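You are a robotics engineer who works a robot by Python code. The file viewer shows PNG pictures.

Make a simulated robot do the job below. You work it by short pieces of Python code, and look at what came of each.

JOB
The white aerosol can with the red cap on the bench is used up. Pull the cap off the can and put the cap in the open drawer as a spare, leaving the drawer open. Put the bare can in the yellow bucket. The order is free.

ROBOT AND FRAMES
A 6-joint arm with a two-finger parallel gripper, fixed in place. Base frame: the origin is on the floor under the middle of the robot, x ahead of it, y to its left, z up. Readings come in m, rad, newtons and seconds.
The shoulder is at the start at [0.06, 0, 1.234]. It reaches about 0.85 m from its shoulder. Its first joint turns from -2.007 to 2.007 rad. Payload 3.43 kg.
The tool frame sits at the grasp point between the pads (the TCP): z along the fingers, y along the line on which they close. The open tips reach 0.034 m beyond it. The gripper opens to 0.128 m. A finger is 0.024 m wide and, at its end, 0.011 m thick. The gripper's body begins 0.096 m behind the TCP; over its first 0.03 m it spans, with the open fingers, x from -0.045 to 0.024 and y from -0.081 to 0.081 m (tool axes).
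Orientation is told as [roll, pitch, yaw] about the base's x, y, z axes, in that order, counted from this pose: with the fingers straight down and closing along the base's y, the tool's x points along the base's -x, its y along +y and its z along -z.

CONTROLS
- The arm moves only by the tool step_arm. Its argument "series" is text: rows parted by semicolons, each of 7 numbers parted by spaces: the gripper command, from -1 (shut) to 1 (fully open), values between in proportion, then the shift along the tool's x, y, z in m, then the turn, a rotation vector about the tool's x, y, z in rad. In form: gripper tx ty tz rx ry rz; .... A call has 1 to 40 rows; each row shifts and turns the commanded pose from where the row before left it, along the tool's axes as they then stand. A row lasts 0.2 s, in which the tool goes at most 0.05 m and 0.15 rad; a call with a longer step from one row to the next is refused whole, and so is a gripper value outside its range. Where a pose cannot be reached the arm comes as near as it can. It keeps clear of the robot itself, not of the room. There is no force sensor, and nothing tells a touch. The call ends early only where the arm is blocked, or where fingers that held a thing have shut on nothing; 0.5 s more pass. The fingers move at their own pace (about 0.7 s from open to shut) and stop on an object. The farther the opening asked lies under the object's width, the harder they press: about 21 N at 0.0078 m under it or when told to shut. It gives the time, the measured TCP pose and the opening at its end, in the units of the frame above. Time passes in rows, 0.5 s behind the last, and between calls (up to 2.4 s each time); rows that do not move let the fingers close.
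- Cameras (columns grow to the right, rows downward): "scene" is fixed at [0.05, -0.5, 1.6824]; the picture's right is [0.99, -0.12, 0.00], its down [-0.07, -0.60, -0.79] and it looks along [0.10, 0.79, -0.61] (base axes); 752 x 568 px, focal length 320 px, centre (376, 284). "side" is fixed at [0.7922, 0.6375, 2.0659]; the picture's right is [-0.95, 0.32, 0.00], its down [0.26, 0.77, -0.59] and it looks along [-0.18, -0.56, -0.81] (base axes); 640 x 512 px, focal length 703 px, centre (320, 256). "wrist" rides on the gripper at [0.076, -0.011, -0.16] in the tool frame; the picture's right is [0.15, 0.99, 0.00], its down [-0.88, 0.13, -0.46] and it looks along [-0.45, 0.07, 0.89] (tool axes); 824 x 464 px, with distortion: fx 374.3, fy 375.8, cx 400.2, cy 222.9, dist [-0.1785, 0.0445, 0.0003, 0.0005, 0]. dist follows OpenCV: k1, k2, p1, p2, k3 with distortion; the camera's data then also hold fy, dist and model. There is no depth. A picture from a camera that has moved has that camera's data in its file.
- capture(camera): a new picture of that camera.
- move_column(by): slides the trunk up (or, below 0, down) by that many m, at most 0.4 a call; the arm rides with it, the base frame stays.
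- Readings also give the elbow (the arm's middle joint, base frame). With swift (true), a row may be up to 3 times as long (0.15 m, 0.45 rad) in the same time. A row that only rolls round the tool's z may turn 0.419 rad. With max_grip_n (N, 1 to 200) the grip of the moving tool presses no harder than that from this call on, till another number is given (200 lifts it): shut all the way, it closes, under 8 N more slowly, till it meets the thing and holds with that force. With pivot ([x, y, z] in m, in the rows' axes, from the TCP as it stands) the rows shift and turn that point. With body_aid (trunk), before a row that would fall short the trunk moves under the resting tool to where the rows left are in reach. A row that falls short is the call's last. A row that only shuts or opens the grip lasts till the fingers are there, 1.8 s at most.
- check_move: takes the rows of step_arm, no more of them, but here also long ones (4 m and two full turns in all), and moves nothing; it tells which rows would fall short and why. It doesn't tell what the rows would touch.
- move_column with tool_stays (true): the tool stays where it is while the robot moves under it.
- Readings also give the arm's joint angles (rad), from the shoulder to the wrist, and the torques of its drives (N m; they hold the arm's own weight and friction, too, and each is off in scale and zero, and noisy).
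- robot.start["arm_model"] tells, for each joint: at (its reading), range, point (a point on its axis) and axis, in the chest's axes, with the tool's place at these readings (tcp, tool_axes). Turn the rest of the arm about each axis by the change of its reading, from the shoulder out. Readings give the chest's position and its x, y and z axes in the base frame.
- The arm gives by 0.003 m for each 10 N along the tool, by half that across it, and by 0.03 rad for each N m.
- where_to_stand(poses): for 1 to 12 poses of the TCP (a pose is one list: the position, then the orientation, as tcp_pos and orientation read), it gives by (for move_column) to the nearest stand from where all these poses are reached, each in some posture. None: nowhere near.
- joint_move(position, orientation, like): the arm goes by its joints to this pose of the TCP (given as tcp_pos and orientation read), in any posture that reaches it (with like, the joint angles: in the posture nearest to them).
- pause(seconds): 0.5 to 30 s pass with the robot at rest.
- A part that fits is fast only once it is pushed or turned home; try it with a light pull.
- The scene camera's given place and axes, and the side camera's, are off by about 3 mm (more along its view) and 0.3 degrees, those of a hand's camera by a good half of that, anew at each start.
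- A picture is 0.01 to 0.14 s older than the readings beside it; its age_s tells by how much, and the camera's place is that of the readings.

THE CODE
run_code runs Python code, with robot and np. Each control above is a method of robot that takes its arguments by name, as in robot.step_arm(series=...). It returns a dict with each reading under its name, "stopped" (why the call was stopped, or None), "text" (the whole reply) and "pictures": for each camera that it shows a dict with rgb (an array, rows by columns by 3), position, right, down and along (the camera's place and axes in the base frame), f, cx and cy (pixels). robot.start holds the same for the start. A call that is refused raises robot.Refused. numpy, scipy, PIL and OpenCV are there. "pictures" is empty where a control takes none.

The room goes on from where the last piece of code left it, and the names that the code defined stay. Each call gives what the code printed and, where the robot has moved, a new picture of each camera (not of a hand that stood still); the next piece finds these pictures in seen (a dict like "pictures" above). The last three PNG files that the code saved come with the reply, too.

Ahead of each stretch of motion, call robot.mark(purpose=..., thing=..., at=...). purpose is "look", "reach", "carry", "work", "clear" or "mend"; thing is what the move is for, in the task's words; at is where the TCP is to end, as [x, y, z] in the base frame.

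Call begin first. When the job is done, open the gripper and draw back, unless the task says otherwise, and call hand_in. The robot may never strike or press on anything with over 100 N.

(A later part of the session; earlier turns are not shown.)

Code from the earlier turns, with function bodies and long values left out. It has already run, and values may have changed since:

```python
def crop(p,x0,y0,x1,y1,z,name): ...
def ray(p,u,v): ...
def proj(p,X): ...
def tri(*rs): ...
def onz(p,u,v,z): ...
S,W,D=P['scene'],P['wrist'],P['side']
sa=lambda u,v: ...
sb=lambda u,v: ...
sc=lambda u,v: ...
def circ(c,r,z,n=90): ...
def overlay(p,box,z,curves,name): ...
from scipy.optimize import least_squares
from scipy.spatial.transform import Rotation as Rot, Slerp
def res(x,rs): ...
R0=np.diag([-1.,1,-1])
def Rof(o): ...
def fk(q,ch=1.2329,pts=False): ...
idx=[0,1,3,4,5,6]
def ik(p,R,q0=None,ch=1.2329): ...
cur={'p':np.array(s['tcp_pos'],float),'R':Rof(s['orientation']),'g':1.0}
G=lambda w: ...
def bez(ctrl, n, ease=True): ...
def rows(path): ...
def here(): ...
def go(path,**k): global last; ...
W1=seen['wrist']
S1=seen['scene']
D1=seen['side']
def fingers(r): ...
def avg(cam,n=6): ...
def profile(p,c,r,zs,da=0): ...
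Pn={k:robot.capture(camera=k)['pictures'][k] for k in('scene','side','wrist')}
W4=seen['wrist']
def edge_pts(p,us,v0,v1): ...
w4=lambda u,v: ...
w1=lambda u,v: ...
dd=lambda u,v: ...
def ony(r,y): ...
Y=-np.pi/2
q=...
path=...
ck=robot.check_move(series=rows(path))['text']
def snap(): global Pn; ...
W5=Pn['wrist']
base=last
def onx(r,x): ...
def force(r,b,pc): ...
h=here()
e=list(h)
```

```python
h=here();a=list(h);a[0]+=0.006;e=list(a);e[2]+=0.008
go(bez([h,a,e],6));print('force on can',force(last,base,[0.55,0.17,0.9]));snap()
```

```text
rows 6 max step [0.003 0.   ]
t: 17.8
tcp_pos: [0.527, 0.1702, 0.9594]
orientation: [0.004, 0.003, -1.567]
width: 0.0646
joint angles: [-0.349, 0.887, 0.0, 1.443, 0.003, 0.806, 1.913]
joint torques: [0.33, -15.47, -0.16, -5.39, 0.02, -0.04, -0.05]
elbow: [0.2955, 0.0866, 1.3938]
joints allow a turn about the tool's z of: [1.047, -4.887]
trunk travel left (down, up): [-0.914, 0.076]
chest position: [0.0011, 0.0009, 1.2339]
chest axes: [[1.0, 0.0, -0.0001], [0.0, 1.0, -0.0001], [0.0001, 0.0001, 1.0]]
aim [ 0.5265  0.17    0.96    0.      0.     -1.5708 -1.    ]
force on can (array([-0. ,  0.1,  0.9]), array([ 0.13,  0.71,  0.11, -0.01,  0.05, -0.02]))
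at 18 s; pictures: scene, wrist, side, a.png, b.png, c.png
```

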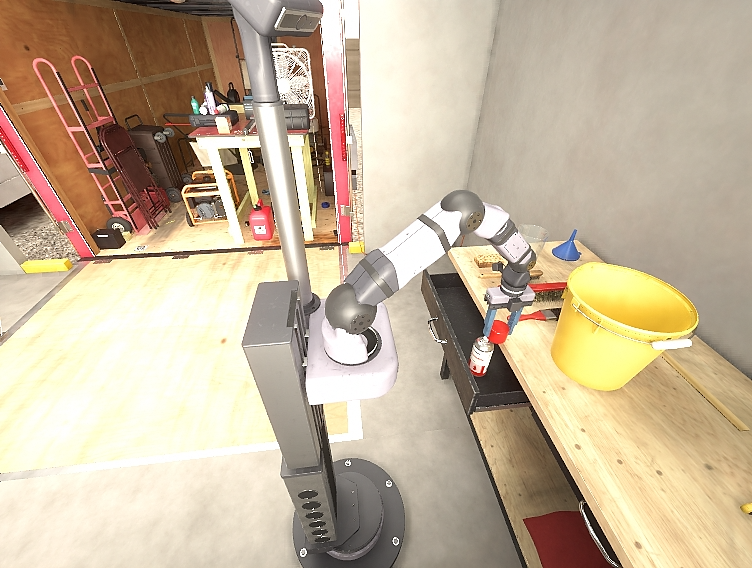

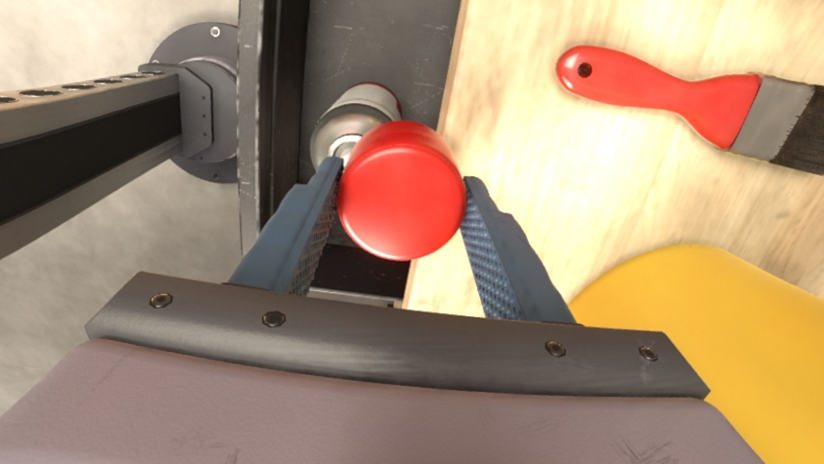

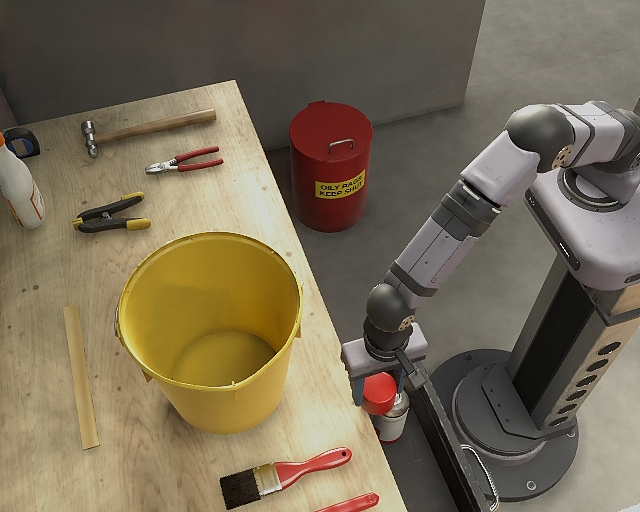

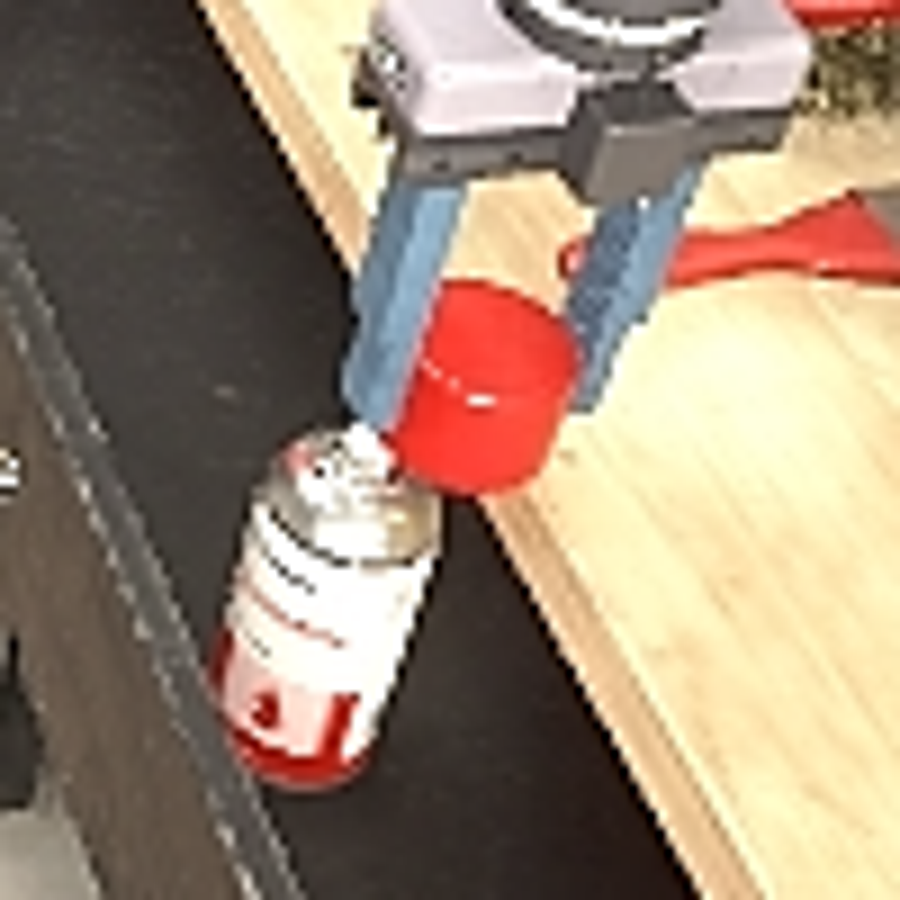

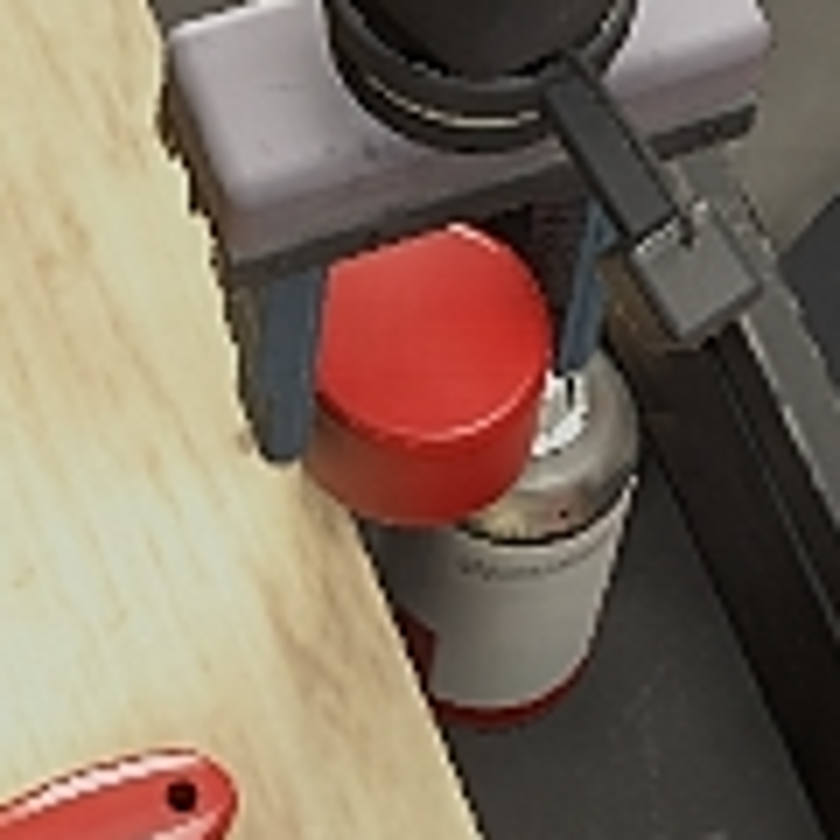

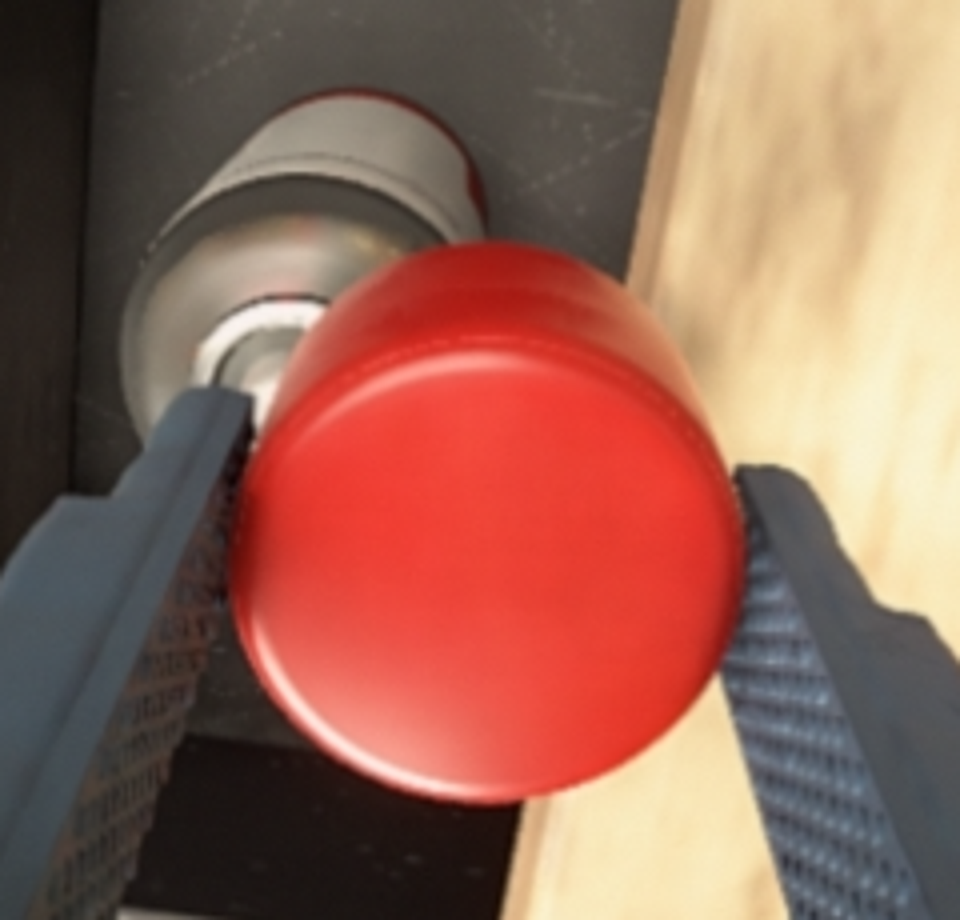

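```python
snap();W6,S6,D6=Pn['wrist'],Pn['scene'],Pn['side']
print('scratch',tri(ray(W5,280+622/4,60+99/4),ray(W6,280+541/4,60+93/4)))
```

```text
scratch (array([0.543 , 0.2028, 0.6725]), [0.0005, 0.0005])
at 18 s; pictures: a.png, b.png, c.png
```

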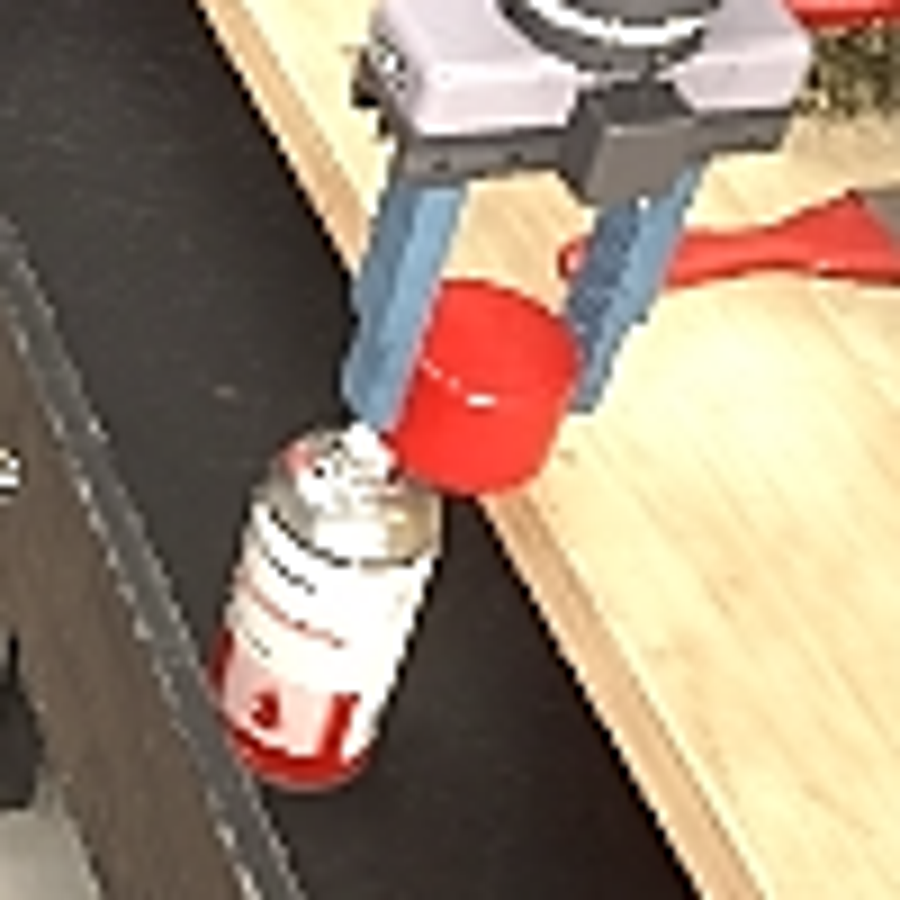

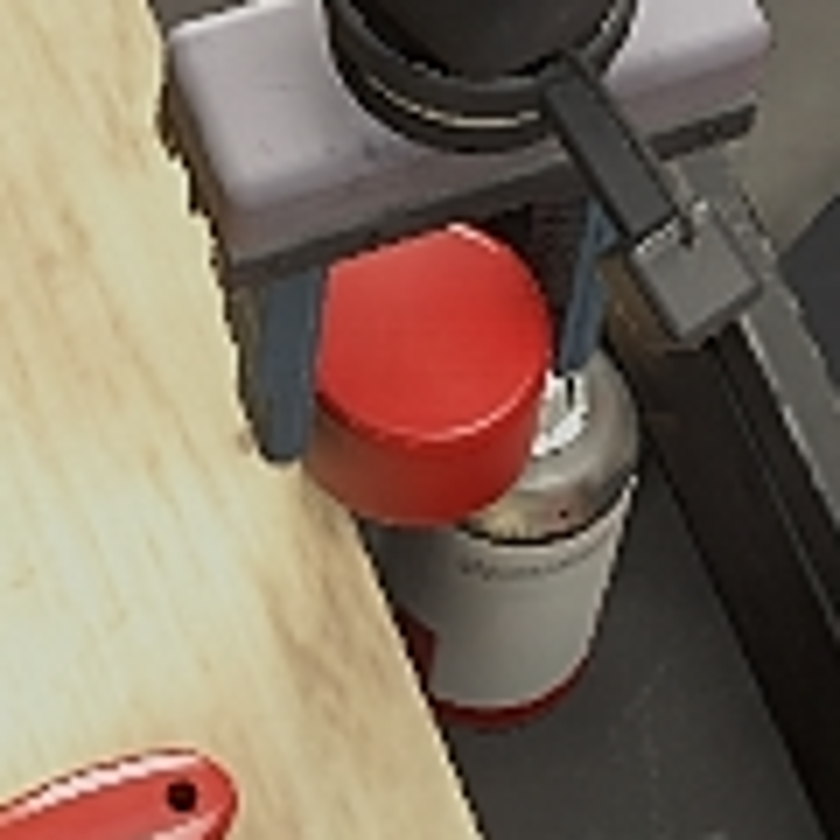

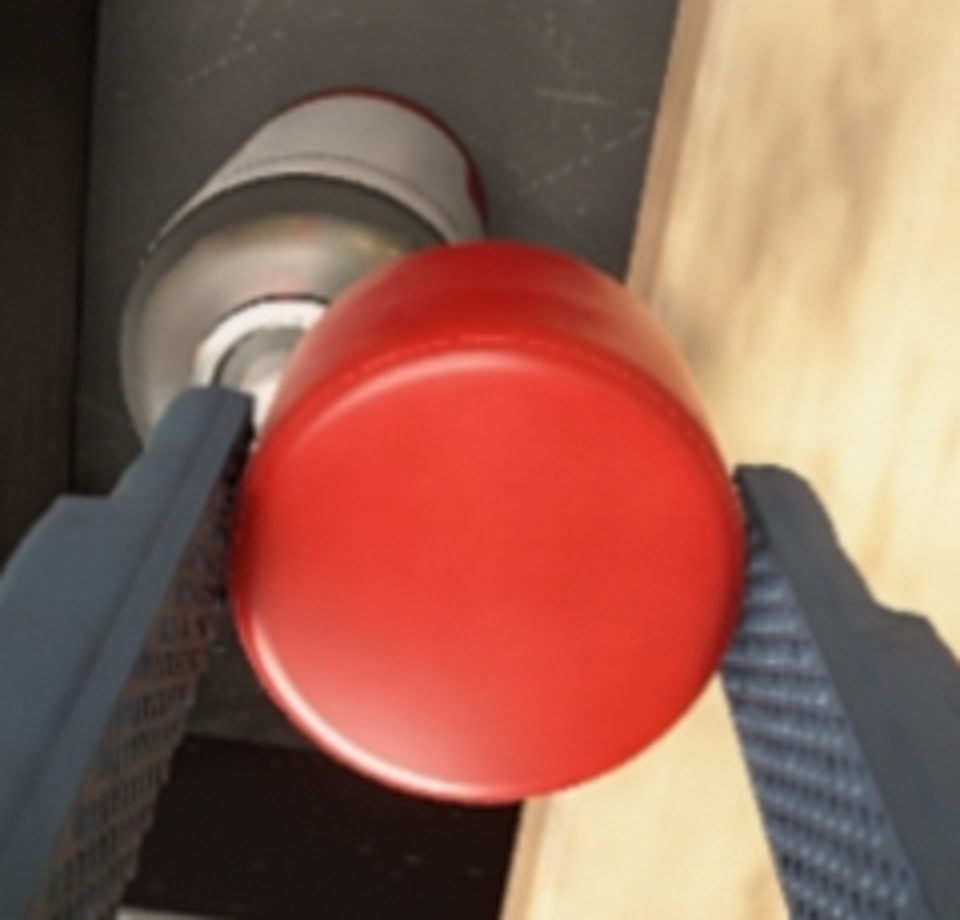

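```python
w6=lambda u,v:ray(W6,280+u/4,60+v/4)
top=[w6(*q) for q in[(122,350),(130,290),(160,235),(210,195),(290,172),(360,185),(410,215),(440,240),(128,400),(140,435)]]
botm=[w6(*q) for q in[(290,107),(320,92),(360,89),(400,98),(440,122),(470,160),(486,205)]]
r=least_squares(lambda x:np.r_[res([x[0],x[1],x[2]+0.131,0.0327],top),res([x[0],x[1],x[2],0.0327],botm)],[0.49,0.18,0.755]);print(r.x.round(4),np.round(r.fun,4));can=r.x
cv=[circ(can,0.0327,0.755),circ(can,0.0327,0.886)]
tp=np.array(last['tcp_pos']);cv2_=[circ(tp,0.0327,tp[2]-0.047)]
overlay(S6,(455,305,525,385),11,cv+cv2_,'a.png');overlay(D6,(345,360,425,455),9,cv+cv2_,'b.png')
pathC=bez([here(),[0.5265,0.171,1.0,0,0,Y+0.05,-1],[0.487,0.31,1.0,0,0,-0.5,-1],[0.487,0.31,0.90,0,0,0,-1],[0.487,0.31,0.812,0,0,0,-1]],18)
print(robot.check_move(series=rows(pathC))['text'])
for p,R,g in pathC: print(p.round(3),Rot.from_matrix(R@R0.T).as_euler('xyz').round(2))
```

```text
[0.4981 0.17   0.7339] [-0.0006 -0.0002  0.0001  0.      0.0003 -0.0001 -0.0007 -0.0004 -0.0002
  0.0003  0.0002  0.0006  0.0002 -0.0001 -0.0001 -0.0001  0.0005]
rows 18 max step [0.029 0.144]
every row is in reach
[0.526 0.172 0.97 ] [ 0.    0.   -1.55]
[0.525 0.177 0.981] [ 0.   0.  -1.5]
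[0.522 0.187 0.989] [ 0.    0.   -1.42]
[0.519 0.199 0.995] [ 0.    0.   -1.32]
[0.514 0.214 0.998] [ 0.    0.   -1.21]
[0.51 0.23 1.  ] [ 0.    0.   -1.09]
[0.505 0.248 1.   ] [ 0.    0.   -0.96]
[0.5   0.265 0.998] [ 0.    0.   -0.82]
[0.495 0.282 0.993] [ 0.    0.   -0.68]
[0.491 0.296 0.985] [ 0.    0.   -0.53]
[0.488 0.306 0.972] [ 0.    0.   -0.39]
[0.487 0.31  0.953] [ 0.    0.   -0.26]
[0.487 0.31  0.927] [ 0.    0.   -0.16]
[0.487 0.31  0.899] [ 0.    0.   -0.08]
[0.487 0.31  0.87 ] [ 0.    0.   -0.03]
[0.487 0.31  0.844] [ 0.    0.   -0.01]
[0.487 0.31  0.825] [ 0.  0. -0.]
[0.487 0.31  0.812] [0. 0. 0.]
at 18 s; pictures: scene, wrist, side, a.png, b.png
```

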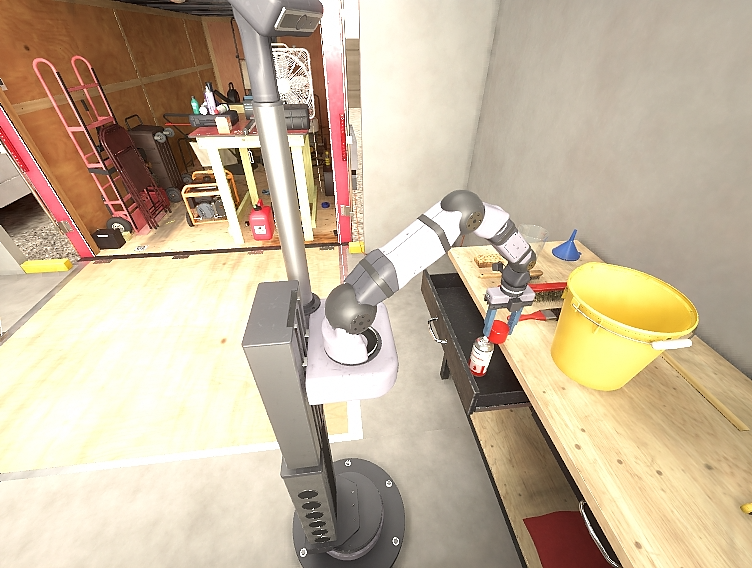

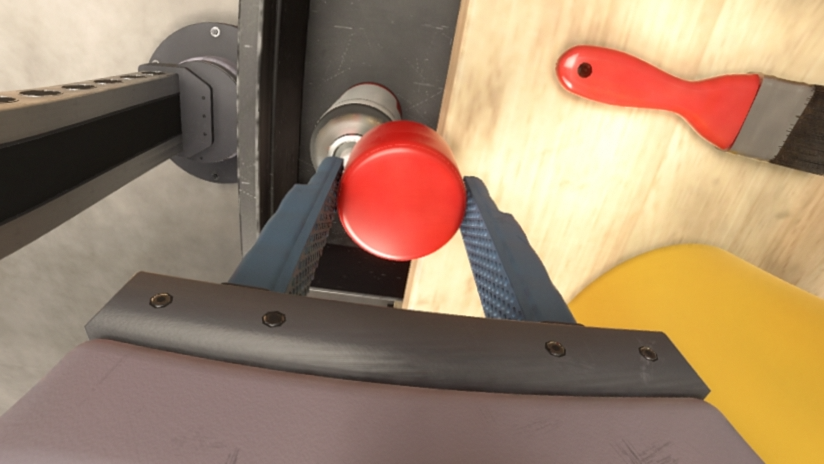

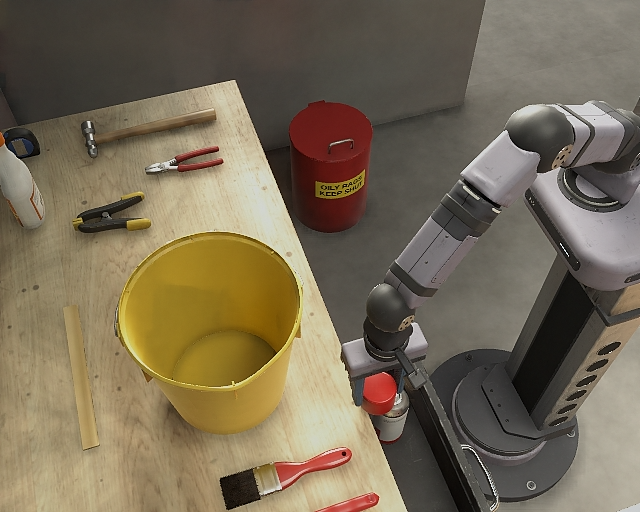

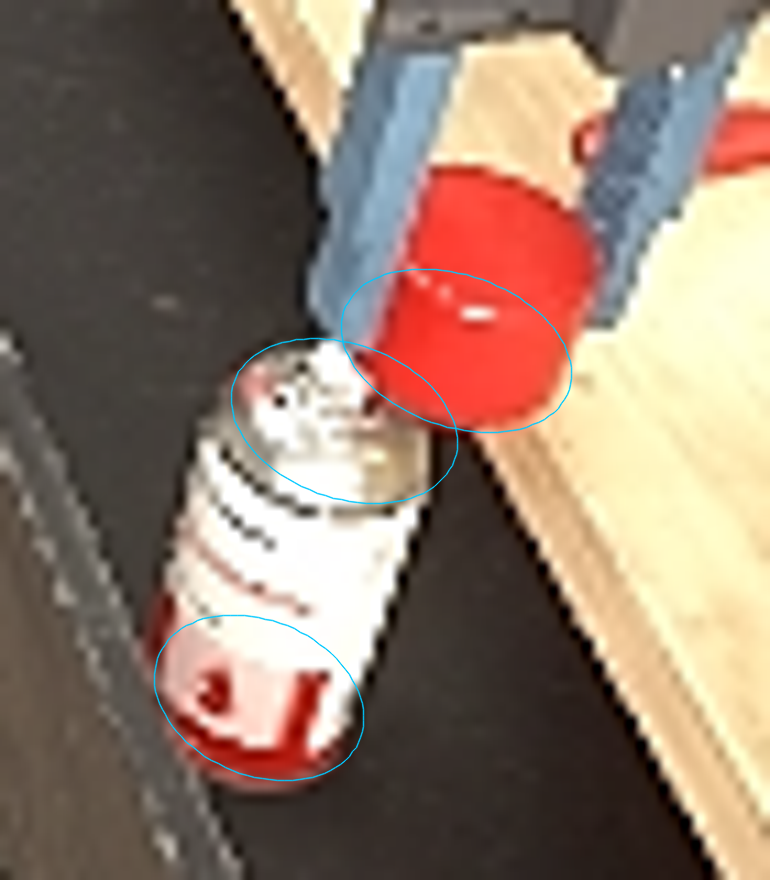

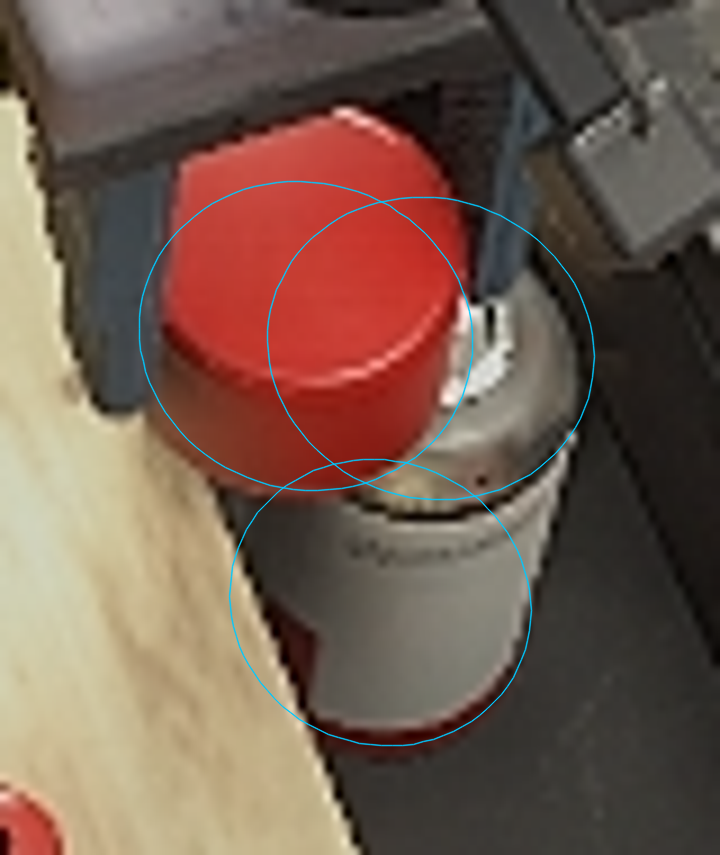

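```python
def org(p,t,hw):return proj(p,np.array(t)-[0,0,0.06])[0].astype(int)-hw
t5,t6=base['tcp_pos'],last['tcp_pos']
dS=(org(S,t6,50)+np.array([265,710])/9)-(org(S,t5,50)+np.array([370,648])/9)
dD=(org(D,t6,60)+np.array([495,728])/7)-(org(D,t5,60)+np.array([385,716])/7)
XS=np.array([0.495,0.14,0.80]);XD=np.array([0.52,0.198,0.774])
r=least_squares(lambda d:np.r_[proj(S,XS+d)[0]-proj(S,XS)[0]-dS,(proj(D,XD+d)[0]-proj(D,XD)[0]-dD)*[0.3,1]],[0,0,0.]);print('can moved',r.x.round(4),r.fun.round(2),'floor',0.7736+r.x[2])
robot.mark(purpose='carry',thing='red cap: into the open drawer',at=[0.487,0.31,0.799])
pathC=bez([here(),[0.5265,0.171,1.0,0,0,Y+0.05,-1],[0.487,0.31,1.0,0,0,-0.5,-1],[0.487,0.31,0.90,0,0,0,-1],[0.487,0.31,0.801,0,0,0,-1]],19)
ck=robot.check_move(series=rows(pathC))['text'];print(ck)
if 'every row' in ck: go(pathC);snap()
```

```text
can moved [-0.0142  0.0018 -0.0263] [-0.08 -0.02 -0.16 -0.01] floor 0.7472586280213275
rows 19 max step [0.029 0.139]
every row is in reach
rows 19 max step [0.029 0.139]
t: 22.4
tcp_pos: [0.4862, 0.3105, 0.8007]
orientation: [-0.003, 0.001, 0.002]
width: 0.0646
joint angles: [-0.628, 1.396, 0.0, 1.005, 0.0, 0.742, 0.628]
joint torques: [0.72, -17.57, 0.12, -4.51, 0.1, -0.09, -0.05]
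elbow: [0.2984, 0.1774, 1.2514]
joints allow a turn about the tool's z of: [2.269, -3.491]
trunk travel left (down, up): [-0.914, 0.076]
chest position: [0.0011, 0.0011, 1.2339]
chest axes: [[1.0, 0.0, -0.0001], [0.0, 1.0, -0.0003], [0.0001, 0.0003, 1.0]]
aim [ 0.487  0.31   0.801  0.     0.     0.    -1.   ]
at 22 s; pictures: scene, wrist, side, a.png, b.png, c.png
```

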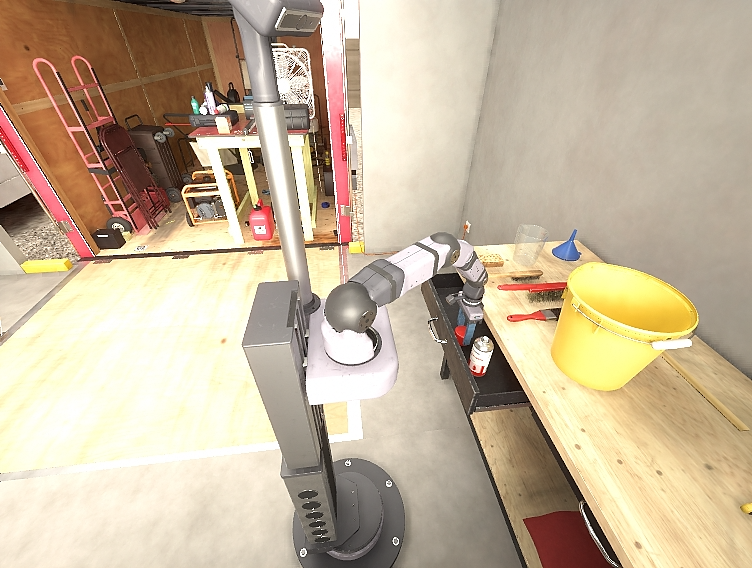

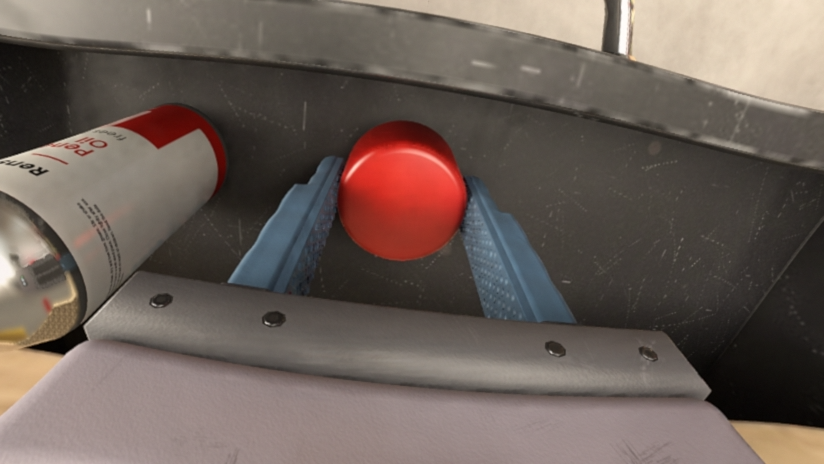

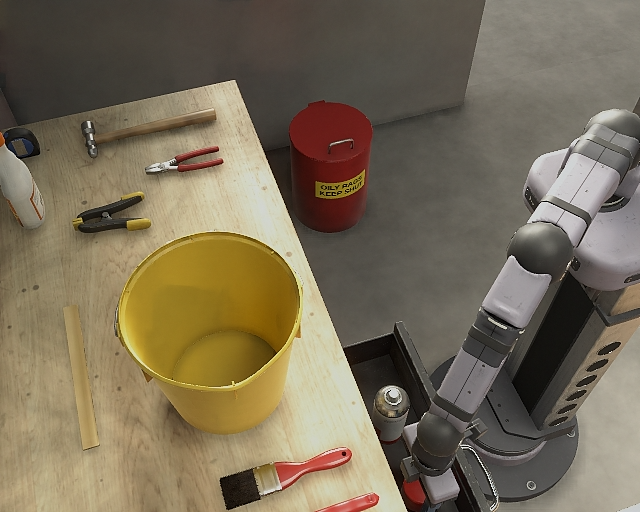

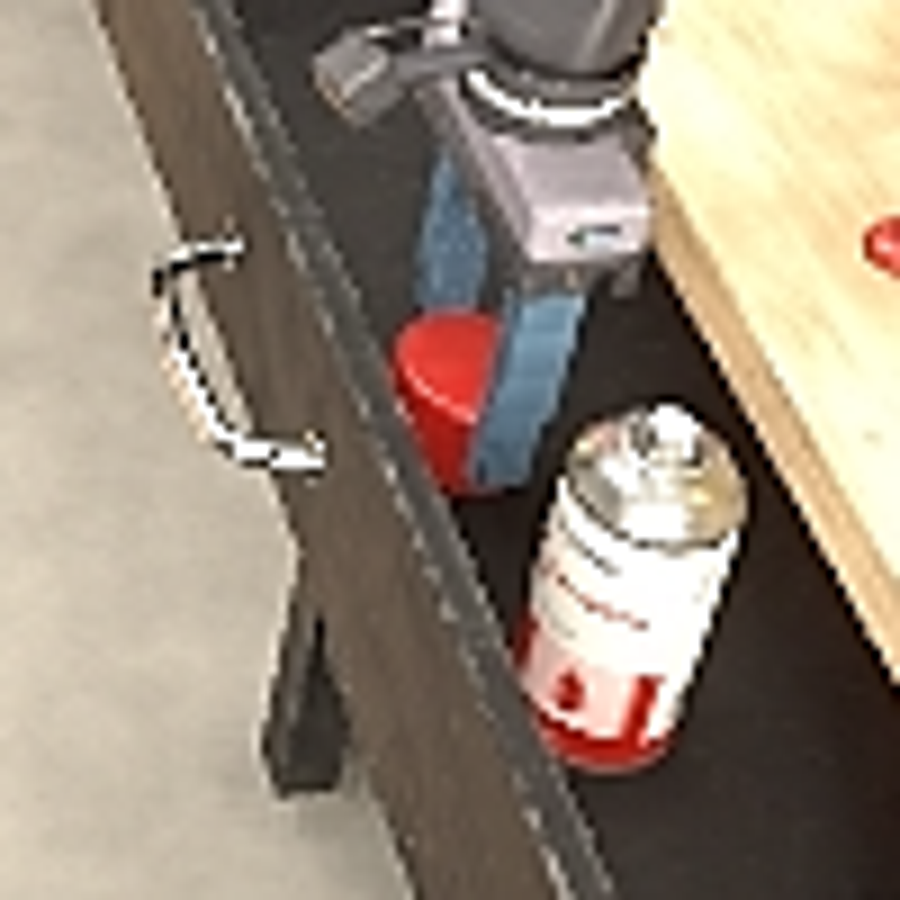

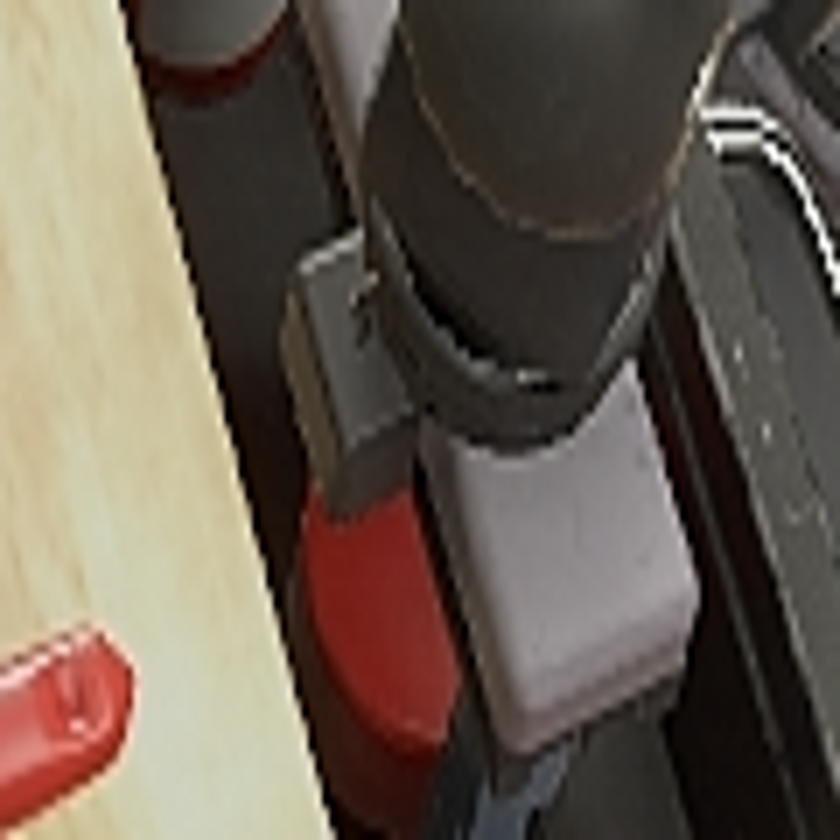

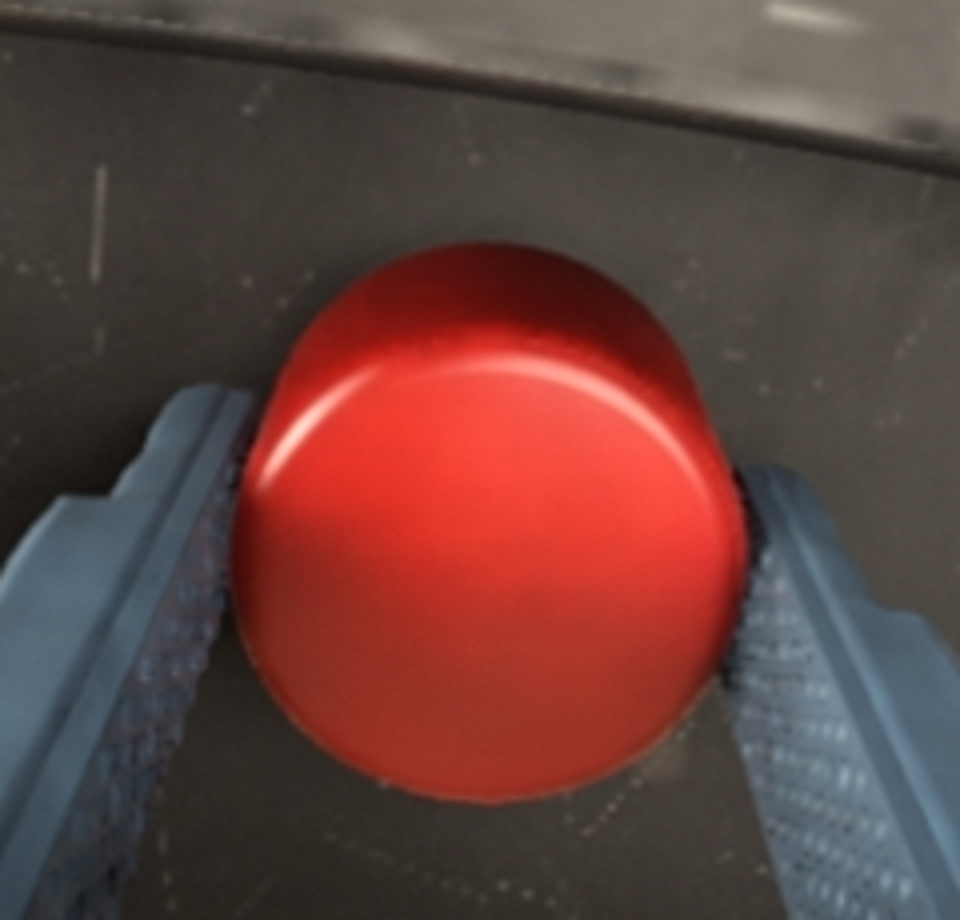

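```python
W7,S7,D7=Pn['wrist'],Pn['scene'],Pn['side'];r7=last
crop(W7,0,90,250,360,4,'a.png')
b7=[ray(W7,*q) for q in[(170,103.5),(190,107),(210,122),(223,143),(228,165),(225,185)]]
t7=[ray(W7,*q) for q in[(2,191),(30,207),(55,233),(75,265),(86,300)]]
r=least_squares(lambda x:np.r_[res([x[0],x[1],x[4],x[5]],top+t7),res([x[0],x[1],x[2],x[3]],botm+b7)],[0.49,0.18,0.755,0.032,0.88,0.032]);print(r.x.round(4),np.round(r.fun,4));can=r.x
def box(lo,hi):
    c=lambda i,j,k:[(lo,hi)[i][0],(lo,hi)[j][1],(lo,hi)[k][2]]
    return np.array([c(*t) for t in[(0,0,0),(1,0,0),(1,1,0),(0,1,0),(0,0,0),(0,0,1),(1,0,1),(1,0,0),(1,0,1),(1,1,1),(1,1,0),(1,1,1),(0,1,1),(0,1,0),(0,1,1),(0,0,1)]])
Rc=np.array([[0.15,0.99,0],[-0.88,0.13,-0.46],[-0.45,0.07,0.89]])
hand=[box([-.024,-.064,-.15],[.024,.064,-.096]),box([-.045,-.025,-.15],[-.024,.025,-.11]),box([-.016,-.016,-.03],[.016,.016,0.0])@Rc+[0.076,-0.011,-0.16],circ((0,0),.036,-.16),circ((0,0),.036,-.185),box([.03,-.015,-.185],[.08,.003,-.173])]
p1=np.array([0.5885,0.1516,1.1281]);R1=Rof([-0.001,0.003,-0.505])
overlay(S1,(505,205,595,285),10,[h@R1.T+p1+[0.002,0,0.003] for h in hand],'b.png')
overlay(D1,(300,245,430,350),7,[h@R1.T+p1+[0.005,-0.003,0] for h in hand],'c.png')
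```

```text
[0.4976 0.1703 0.7427 0.0337 0.8689 0.032 ] [-0.0012 -0.0005  0.0002  0.0006  0.0013  0.0012  0.0007  0.0011 -0.0011
 -0.0007  0.0013  0.001  -0.0006 -0.0018 -0.0016 -0.0009 -0.0001 -0.0001
 -0.0001 -0.     -0.0001  0.0001  0.0014  0.0014  0.0003 -0.0007 -0.0008
 -0.0002]
at 22 s; pictures: a.png, b.png, c.png
```

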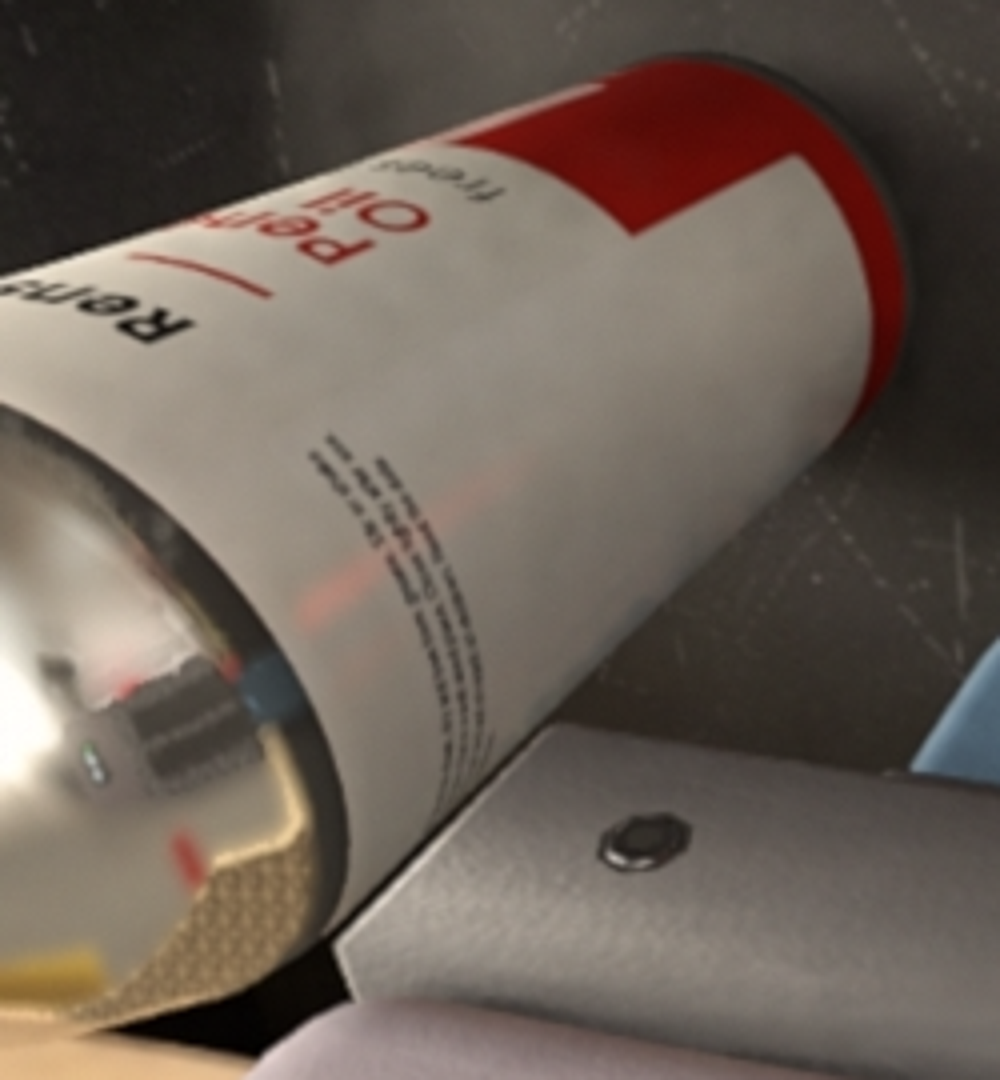

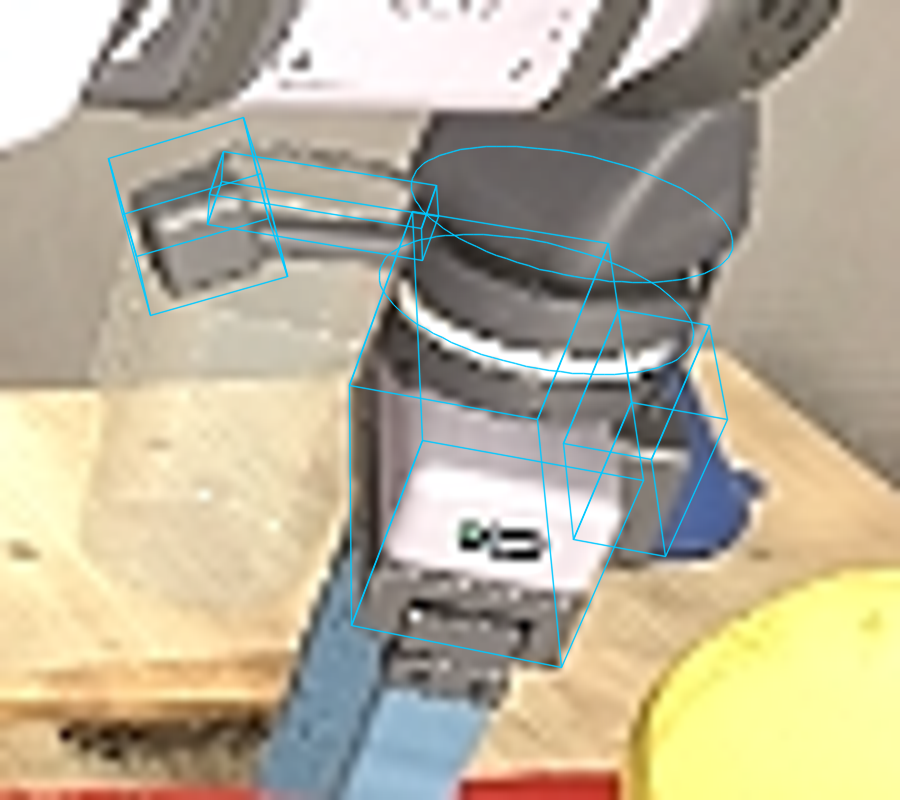

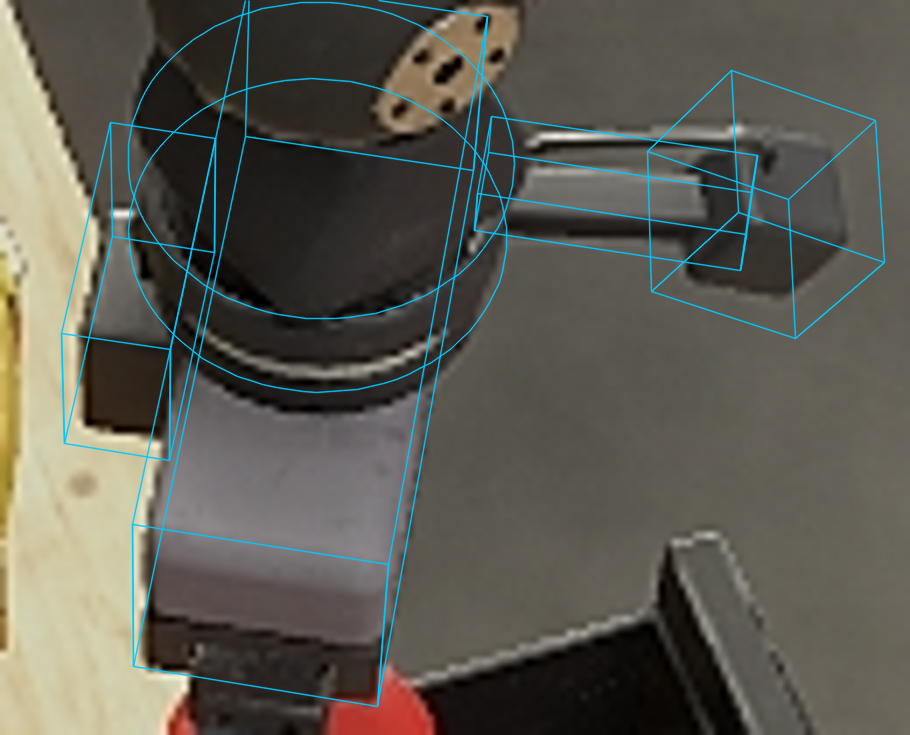

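```python
def bpts(lo,hi,n=6):
    g=np.stack(np.meshgrid(*[np.linspace(a,b,n) for a,b in zip(lo,hi)]),-1).reshape(-1,3);return g
parts={'body':bpts([-.024,-.064,-.15],[.024,.064,-.096],8),'box':bpts([-.045,-.025,-.14],[-.024,.025,-.11]),
'cam':bpts([-.013,-.013,-.026],[.013,.013,0])@Rc+[0.076,-0.011,-0.16],'arm':bpts([.03,-.017,-.182],[.08,.003,-.168]),
'ring':np.vstack([circ((0,0),.038,z,24) for z in np.linspace(-.15,-.28,12)]),'fing':np.vstack([bpts([-.013,.04,-.096],[.013,.06,.034]),bpts([-.013,-.06,-.096],[.013,-.04,.034])])}
BC=np.array([0.767,0.051])
prof=np.vstack([np.linspace([.098,.9],[.128,1.14],60),np.linspace([.128,1.14],[.13,1.162],8),np.linspace([.13,1.162],[.143,1.162],6),np.linspace([.143,1.162],[.15,1.12],10)])
def clear(p,R,d=False):
    o={}
    for k,v in parts.items():
        X=v@R.T+p;rz=np.stack([np.linalg.norm(X[:,:2]-BC,axis=1),X[:,2]],1)
        o[k]=round(float(np.linalg.norm(rz[:,None]-prof,axis=2).min()),3)
    return o if d else min(o.values())
OFF=0.022;HA=0.116
def tcp_for(x,y,zb,th,yaw):
    R=Rof([0,-th,yaw]);return np.array([x,y,zb+HA])-OFF*R[:,2],R
for th in(0.3,0.34,0.38,0.42,0.46):
    p,R=tcp_for(0.4976,0.171,0.745,th,0.372);print('pick',th,ik(p,R,[-.37,.9,0,1.8,0,.3,0])[0].round(2),ik(p,R,[-.37,.9,0,1.8,0,.3,0],1.13)[0].round(2))
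    for x in(0.735,0.745,0.755,0.765):
        p,R=tcp_for(x,0.05,0.906,th,0.072);q,e=ik(p,R,[-.07,1.1,0,.8,0,.8,0]);print('  ',x,q.round(2),round(e,4),clear(p,R,True))
```

```text
pick 0.3 [-0.37  0.88  0.    1.91 -0.    0.05  0.01] [-0.37  0.59  0.    1.97 -0.    0.28  0.  ]
   0.735 [-0.07  1.23  0.    0.51 -0.    1.1   0.  ] 0.0 {'body': 0.01, 'box': 0.071, 'cam': 0.019, 'arm': 0.024, 'ring': 0.017, 'fing': 0.026}
   0.745 [-0.07  1.37  0.    0.23 -0.    1.23  0.  ] 0.0033 {'body': 0.018, 'box': 0.08, 'cam': 0.012, 'arm': 0.021, 'ring': 0.025, 'fing': 0.035}
   0.755 [-0.07  1.37  0.    0.23  0.    1.21 -0.  ] 0.011 {'body': 0.027, 'box': 0.088, 'cam': 0.006, 'arm': 0.018, 'ring': 0.033, 'fing': 0.042}
   0.765 [-0.07  1.38  0.    0.23  0.    1.19 -0.  ] 0.0187 {'body': 0.033, 'box': 0.095, 'cam': 0.002, 'arm': 0.018, 'ring': 0.043, 'fing': 0.048}
pick 0.34 [-0.37  0.88  0.    1.95  0.01 -0.02 -0.01] [-0.37  0.58  0.    2.02 -0.    0.2   0.  ]
   0.735 [-0.07  1.14  0.    0.7  -0.    0.96  0.  ] 0.0 {'body': 0.005, 'box': 0.065, 'cam': 0.02, 'arm': 0.021, 'ring': 0.011, 'fing': 0.023}
   0.745 [-0.07  1.23  0.    0.52 -0.    1.05  0.  ] 0.0 {'body': 0.013, 'box': 0.074, 'cam': 0.013, 'arm': 0.018, 'ring': 0.018, 'fing': 0.031}
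   0.755 [-0.07  1.38  0.    0.23  0.    1.19 -0.  ] 0.0028 {'body': 0.021, 'box': 0.082, 'cam': 0.006, 'arm': 0.015, 'ring': 0.027, 'fing': 0.039}
   0.765 [-0.07  1.38  0.    0.23  0.    1.17 -0.  ] 0.0105 {'body': 0.028, 'box': 0.09, 'cam': 0.0, 'arm': 0.012, 'ring': 0.036, 'fing': 0.045}
pick 0.38 [-0.37  0.88  0.    1.98  0.   -0.1  -0.  ] [-0.37  0.57  0.    2.06 -0.    0.13  0.  ]
   0.735 [-0.07  1.08  0.    0.83 -0.    0.85  0.  ] 0.0 {'body': 0.0, 'box': 0.059, 'cam': 0.021, 'arm': 0.019, 'ring': 0.006, 'fing': 0.019}
   0.745 [-0.07  1.14  0.    0.71 -0.    0.91  0.  ] 0.0 {'body': 0.007, 'box': 0.068, 'cam': 0.014, 'arm': 0.015, 'ring': 0.011, 'fing': 0.027}
   0.755 [-0.07  1.23  0.    0.54  0.    1.   -0.  ] 0.0 {'body': 0.016, 'box': 0.077, 'cam': 0.006, 'arm': 0.011, 'ring': 0.02, 'fing': 0.035}
   0.765 [-0.07  1.38  0.    0.23  0.    1.14 -0.  ] 0.0024 {'body': 0.023, 'box': 0.085, 'cam': 0.001, 'arm': 0.008, 'ring': 0.029, 'fing': 0.042}
pick 0.42 [-0.37  0.88  0.    2.02  0.   -0.17 -0.  ] [-0.37  0.56  0.    2.1  -0.01  0.06  0.01]
   0.735 [-0.07  1.03  0.    0.94 -0.    0.75  0.  ] 0.0 {'body': 0.0, 'box': 0.053, 'cam': 0.025, 'arm': 0.017, 'ring': 0.002, 'fing': 0.015}
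   0.745 [-0.07  1.08  0.    0.84 -0.    0.8   0.  ] 0.0 {'body': 0.002, 'box': 0.062, 'cam': 0.016, 'arm': 0.013, 'ring': 0.004, 'fing': 0.024}
   0.755 [-0.07  1.15  0.    0.71  0.    0.86 -0.  ] 0.0 {'body': 0.01, 'box': 0.071, 'cam': 0.007, 'arm': 0.009, 'ring': 0.013, 'fing': 0.032}
   0.765 [-0.07  1.23  0.    0.54  0.    0.95 -0.  ] 0.0 {'body': 0.017, 'box': 0.079, 'cam': 0.001, 'arm': 0.005, 'ring': 0.022, 'fing': 0.039}
pick 0.46 [-0.37  0.88  0.    2.05  0.   -0.25 -0.  ] [-0.37  0.56  0.    2.14  0.03 -0.01 -0.03]
   0.735 [-0.07  0.99  0.    1.03 -0.    0.66  0.  ] 0.0 {'body': 0.0, 'box': 0.046, 'cam': 0.03, 'arm': 0.016, 'ring': 0.001, 'fing': 0.012}
   0.745 [-0.07  1.04  0.    0.94 -0.    0.71  0.  ] 0.0 {'body': 0.001, 'box': 0.055, 'cam': 0.02, 'arm': 0.011, 'ring': 0.001, 'fing': 0.02}
   0.755 [-0.07  1.09  0.    0.84  0.    0.75 -0.  ] 0.0 {'body': 0.004, 'box': 0.065, 'cam': 0.01, 'arm': 0.008, 'ring': 0.007, 'fing': 0.029}
   0.765 [-0.07  1.15  0.    0.71  0.    0.81 -0.  ] 0.0 {'body': 0.011, 'box': 0.073, 'cam': 0.001, 'arm': 0.004, 'ring': 0.015, 'fing': 0.036}
at 22 s; pictures: none, as the robot has not moved
```

```python
TH=0.34
pg,Rg=tcp_for(0.4976,0.171,0.745,TH,0.372);print(pg)
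robot.mark(purpose='carry',thing='red cap: into the open drawer',at=[0.487,0.31,0.792])
h=here();a=list(h);a[2]=0.792
go(bez([h,a],3));print('force',force(last,r7,[0.487,0.31,0.745]))
h=here();go_=G(0.09)
pathR=[(cur['p'],cur['R'],go_)]+bez([[*h[:6],go_],[0.487,0.31,0.90,0,0,0,go_],[0.485,0.31,1.01,0,-0.1,0.15,G(0.095)],[pg[0],pg[1],pg[2]+0.125,0,-TH,0.372,G(0.095)]],14)
ck=robot.check_move(series=rows(pathR))['text'];print(ck)
q=last['joint angles']
for p,R,g in pathR:
    q,e=ik(p,R,q);print(p.round(3),q.round(2))
if 'every row' in ck:
    robot.mark(purpose='clear',thing='red cap: leave it in the drawer, on toward the bare can',at=[float(x) for x in pathR[-1][0]])
    go(pathR)
```

```text
[0.4907651  0.16833326 0.8817406 ]
rows 3 max step [0.004 0.   ]
t: 23.3
tcp_pos: [0.488, 0.3112, 0.7939]
orientation: [0.003, 0.0, -0.001]
width: 0.0646
joint angles: [-0.628, 1.417, 0.0, 0.979, 0.0, 0.744, 0.628]
joint torques: [0.27, -13.62, -0.03, -3.9, -0.05, -0.64, 0.05]
elbow: [0.3024, 0.1765, 1.2426]
joints allow a turn about the tool's z of: [2.269, -3.491]
trunk travel left (down, up): [-0.914, 0.076]
chest position: [-0.0015, -0.0, 1.234]
chest axes: [[1.0, 0.0, 0.0009], [0.0, 1.0, 0.0006], [-0.0009, -0.0006, 1.0]]
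aim [ 0.487  0.31   0.792  0.     0.     0.    -1.   ]
force (array([-1.7, -0.9,  8.3]), array([-0.45,  3.95,  0.61, -0.15, -0.55,  0.1 ]))
rows 15 max step [0.034 0.078]
every row is in reach
[0.487 0.31  0.792] [-0.63  1.41  0.    0.99 -0.    0.73  0.63]
[0.487 0.31  0.803] [-0.63  1.38  0.    1.02 -0.    0.74  0.63]
[0.487 0.31  0.821] [-0.63  1.33  0.    1.07 -0.    0.74  0.63]
[0.487 0.31  0.845] [-0.63  1.25  0.    1.13 -0.    0.76  0.63]
[0.487 0.31  0.874] [-0.63  1.17  0.    1.19 -0.01  0.77  0.62]
[0.487 0.31  0.906] [-0.63  1.09  0.    1.24 -0.02  0.8   0.62]
[0.486 0.31  0.94 ] [-0.64  1.    0.    1.29 -0.03  0.82  0.6 ]
[0.486 0.306 0.972] [-0.64  0.9   0.    1.37 -0.05  0.81  0.57]
[0.486 0.286 0.99 ] [-0.62  0.8   0.    1.51 -0.08  0.73  0.51]
[0.487 0.26  1.   ] [-0.58  0.71  0.    1.65 -0.11  0.63  0.44]
[0.488 0.235 1.004] [-0.53  0.64  0.    1.77 -0.12  0.52  0.37]
[0.489 0.212 1.006] [-0.48  0.59  0.    1.86 -0.11  0.43  0.28]
[0.49  0.192 1.007] [-0.44  0.55  0.    1.94 -0.09  0.35  0.18]
[0.49  0.177 1.007] [-0.4   0.53  0.    1.99 -0.04  0.3   0.08]
[0.491 0.168 1.007] [-0.37  0.52  0.    2.02 -0.    0.26  0.  ]
rows 15 max step [0.034 0.078]
t: 27.0
tcp_pos: [0.4921, 0.1686, 1.007]
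orientation: [0.001, -0.34, 0.369]
width: 0.0936
joint angles: [-0.372, 0.525, 0.0, 2.018, 0.002, 0.255, 0.0]
joint torques: [-0.75, -12.21, -0.05, -4.76, 0.04, -0.45, -0.02]
elbow: [0.2277, 0.0637, 1.4742]
joints allow a turn about the tool's z of: [2.967, -2.967]
trunk travel left (down, up): [-0.914, 0.076]
chest position: [-0.0004, 0.0013, 1.2346]
chest axes: [[1.0, 0.0, -0.0001], [0.0, 1.0, -0.0001], [0.0001, 0.0001, 1.0]]
aim [ 0.4908  0.1683  1.0067  0.     -0.34    0.372   0.4844]
at 27 s; pictures: scene, wrist, side
```

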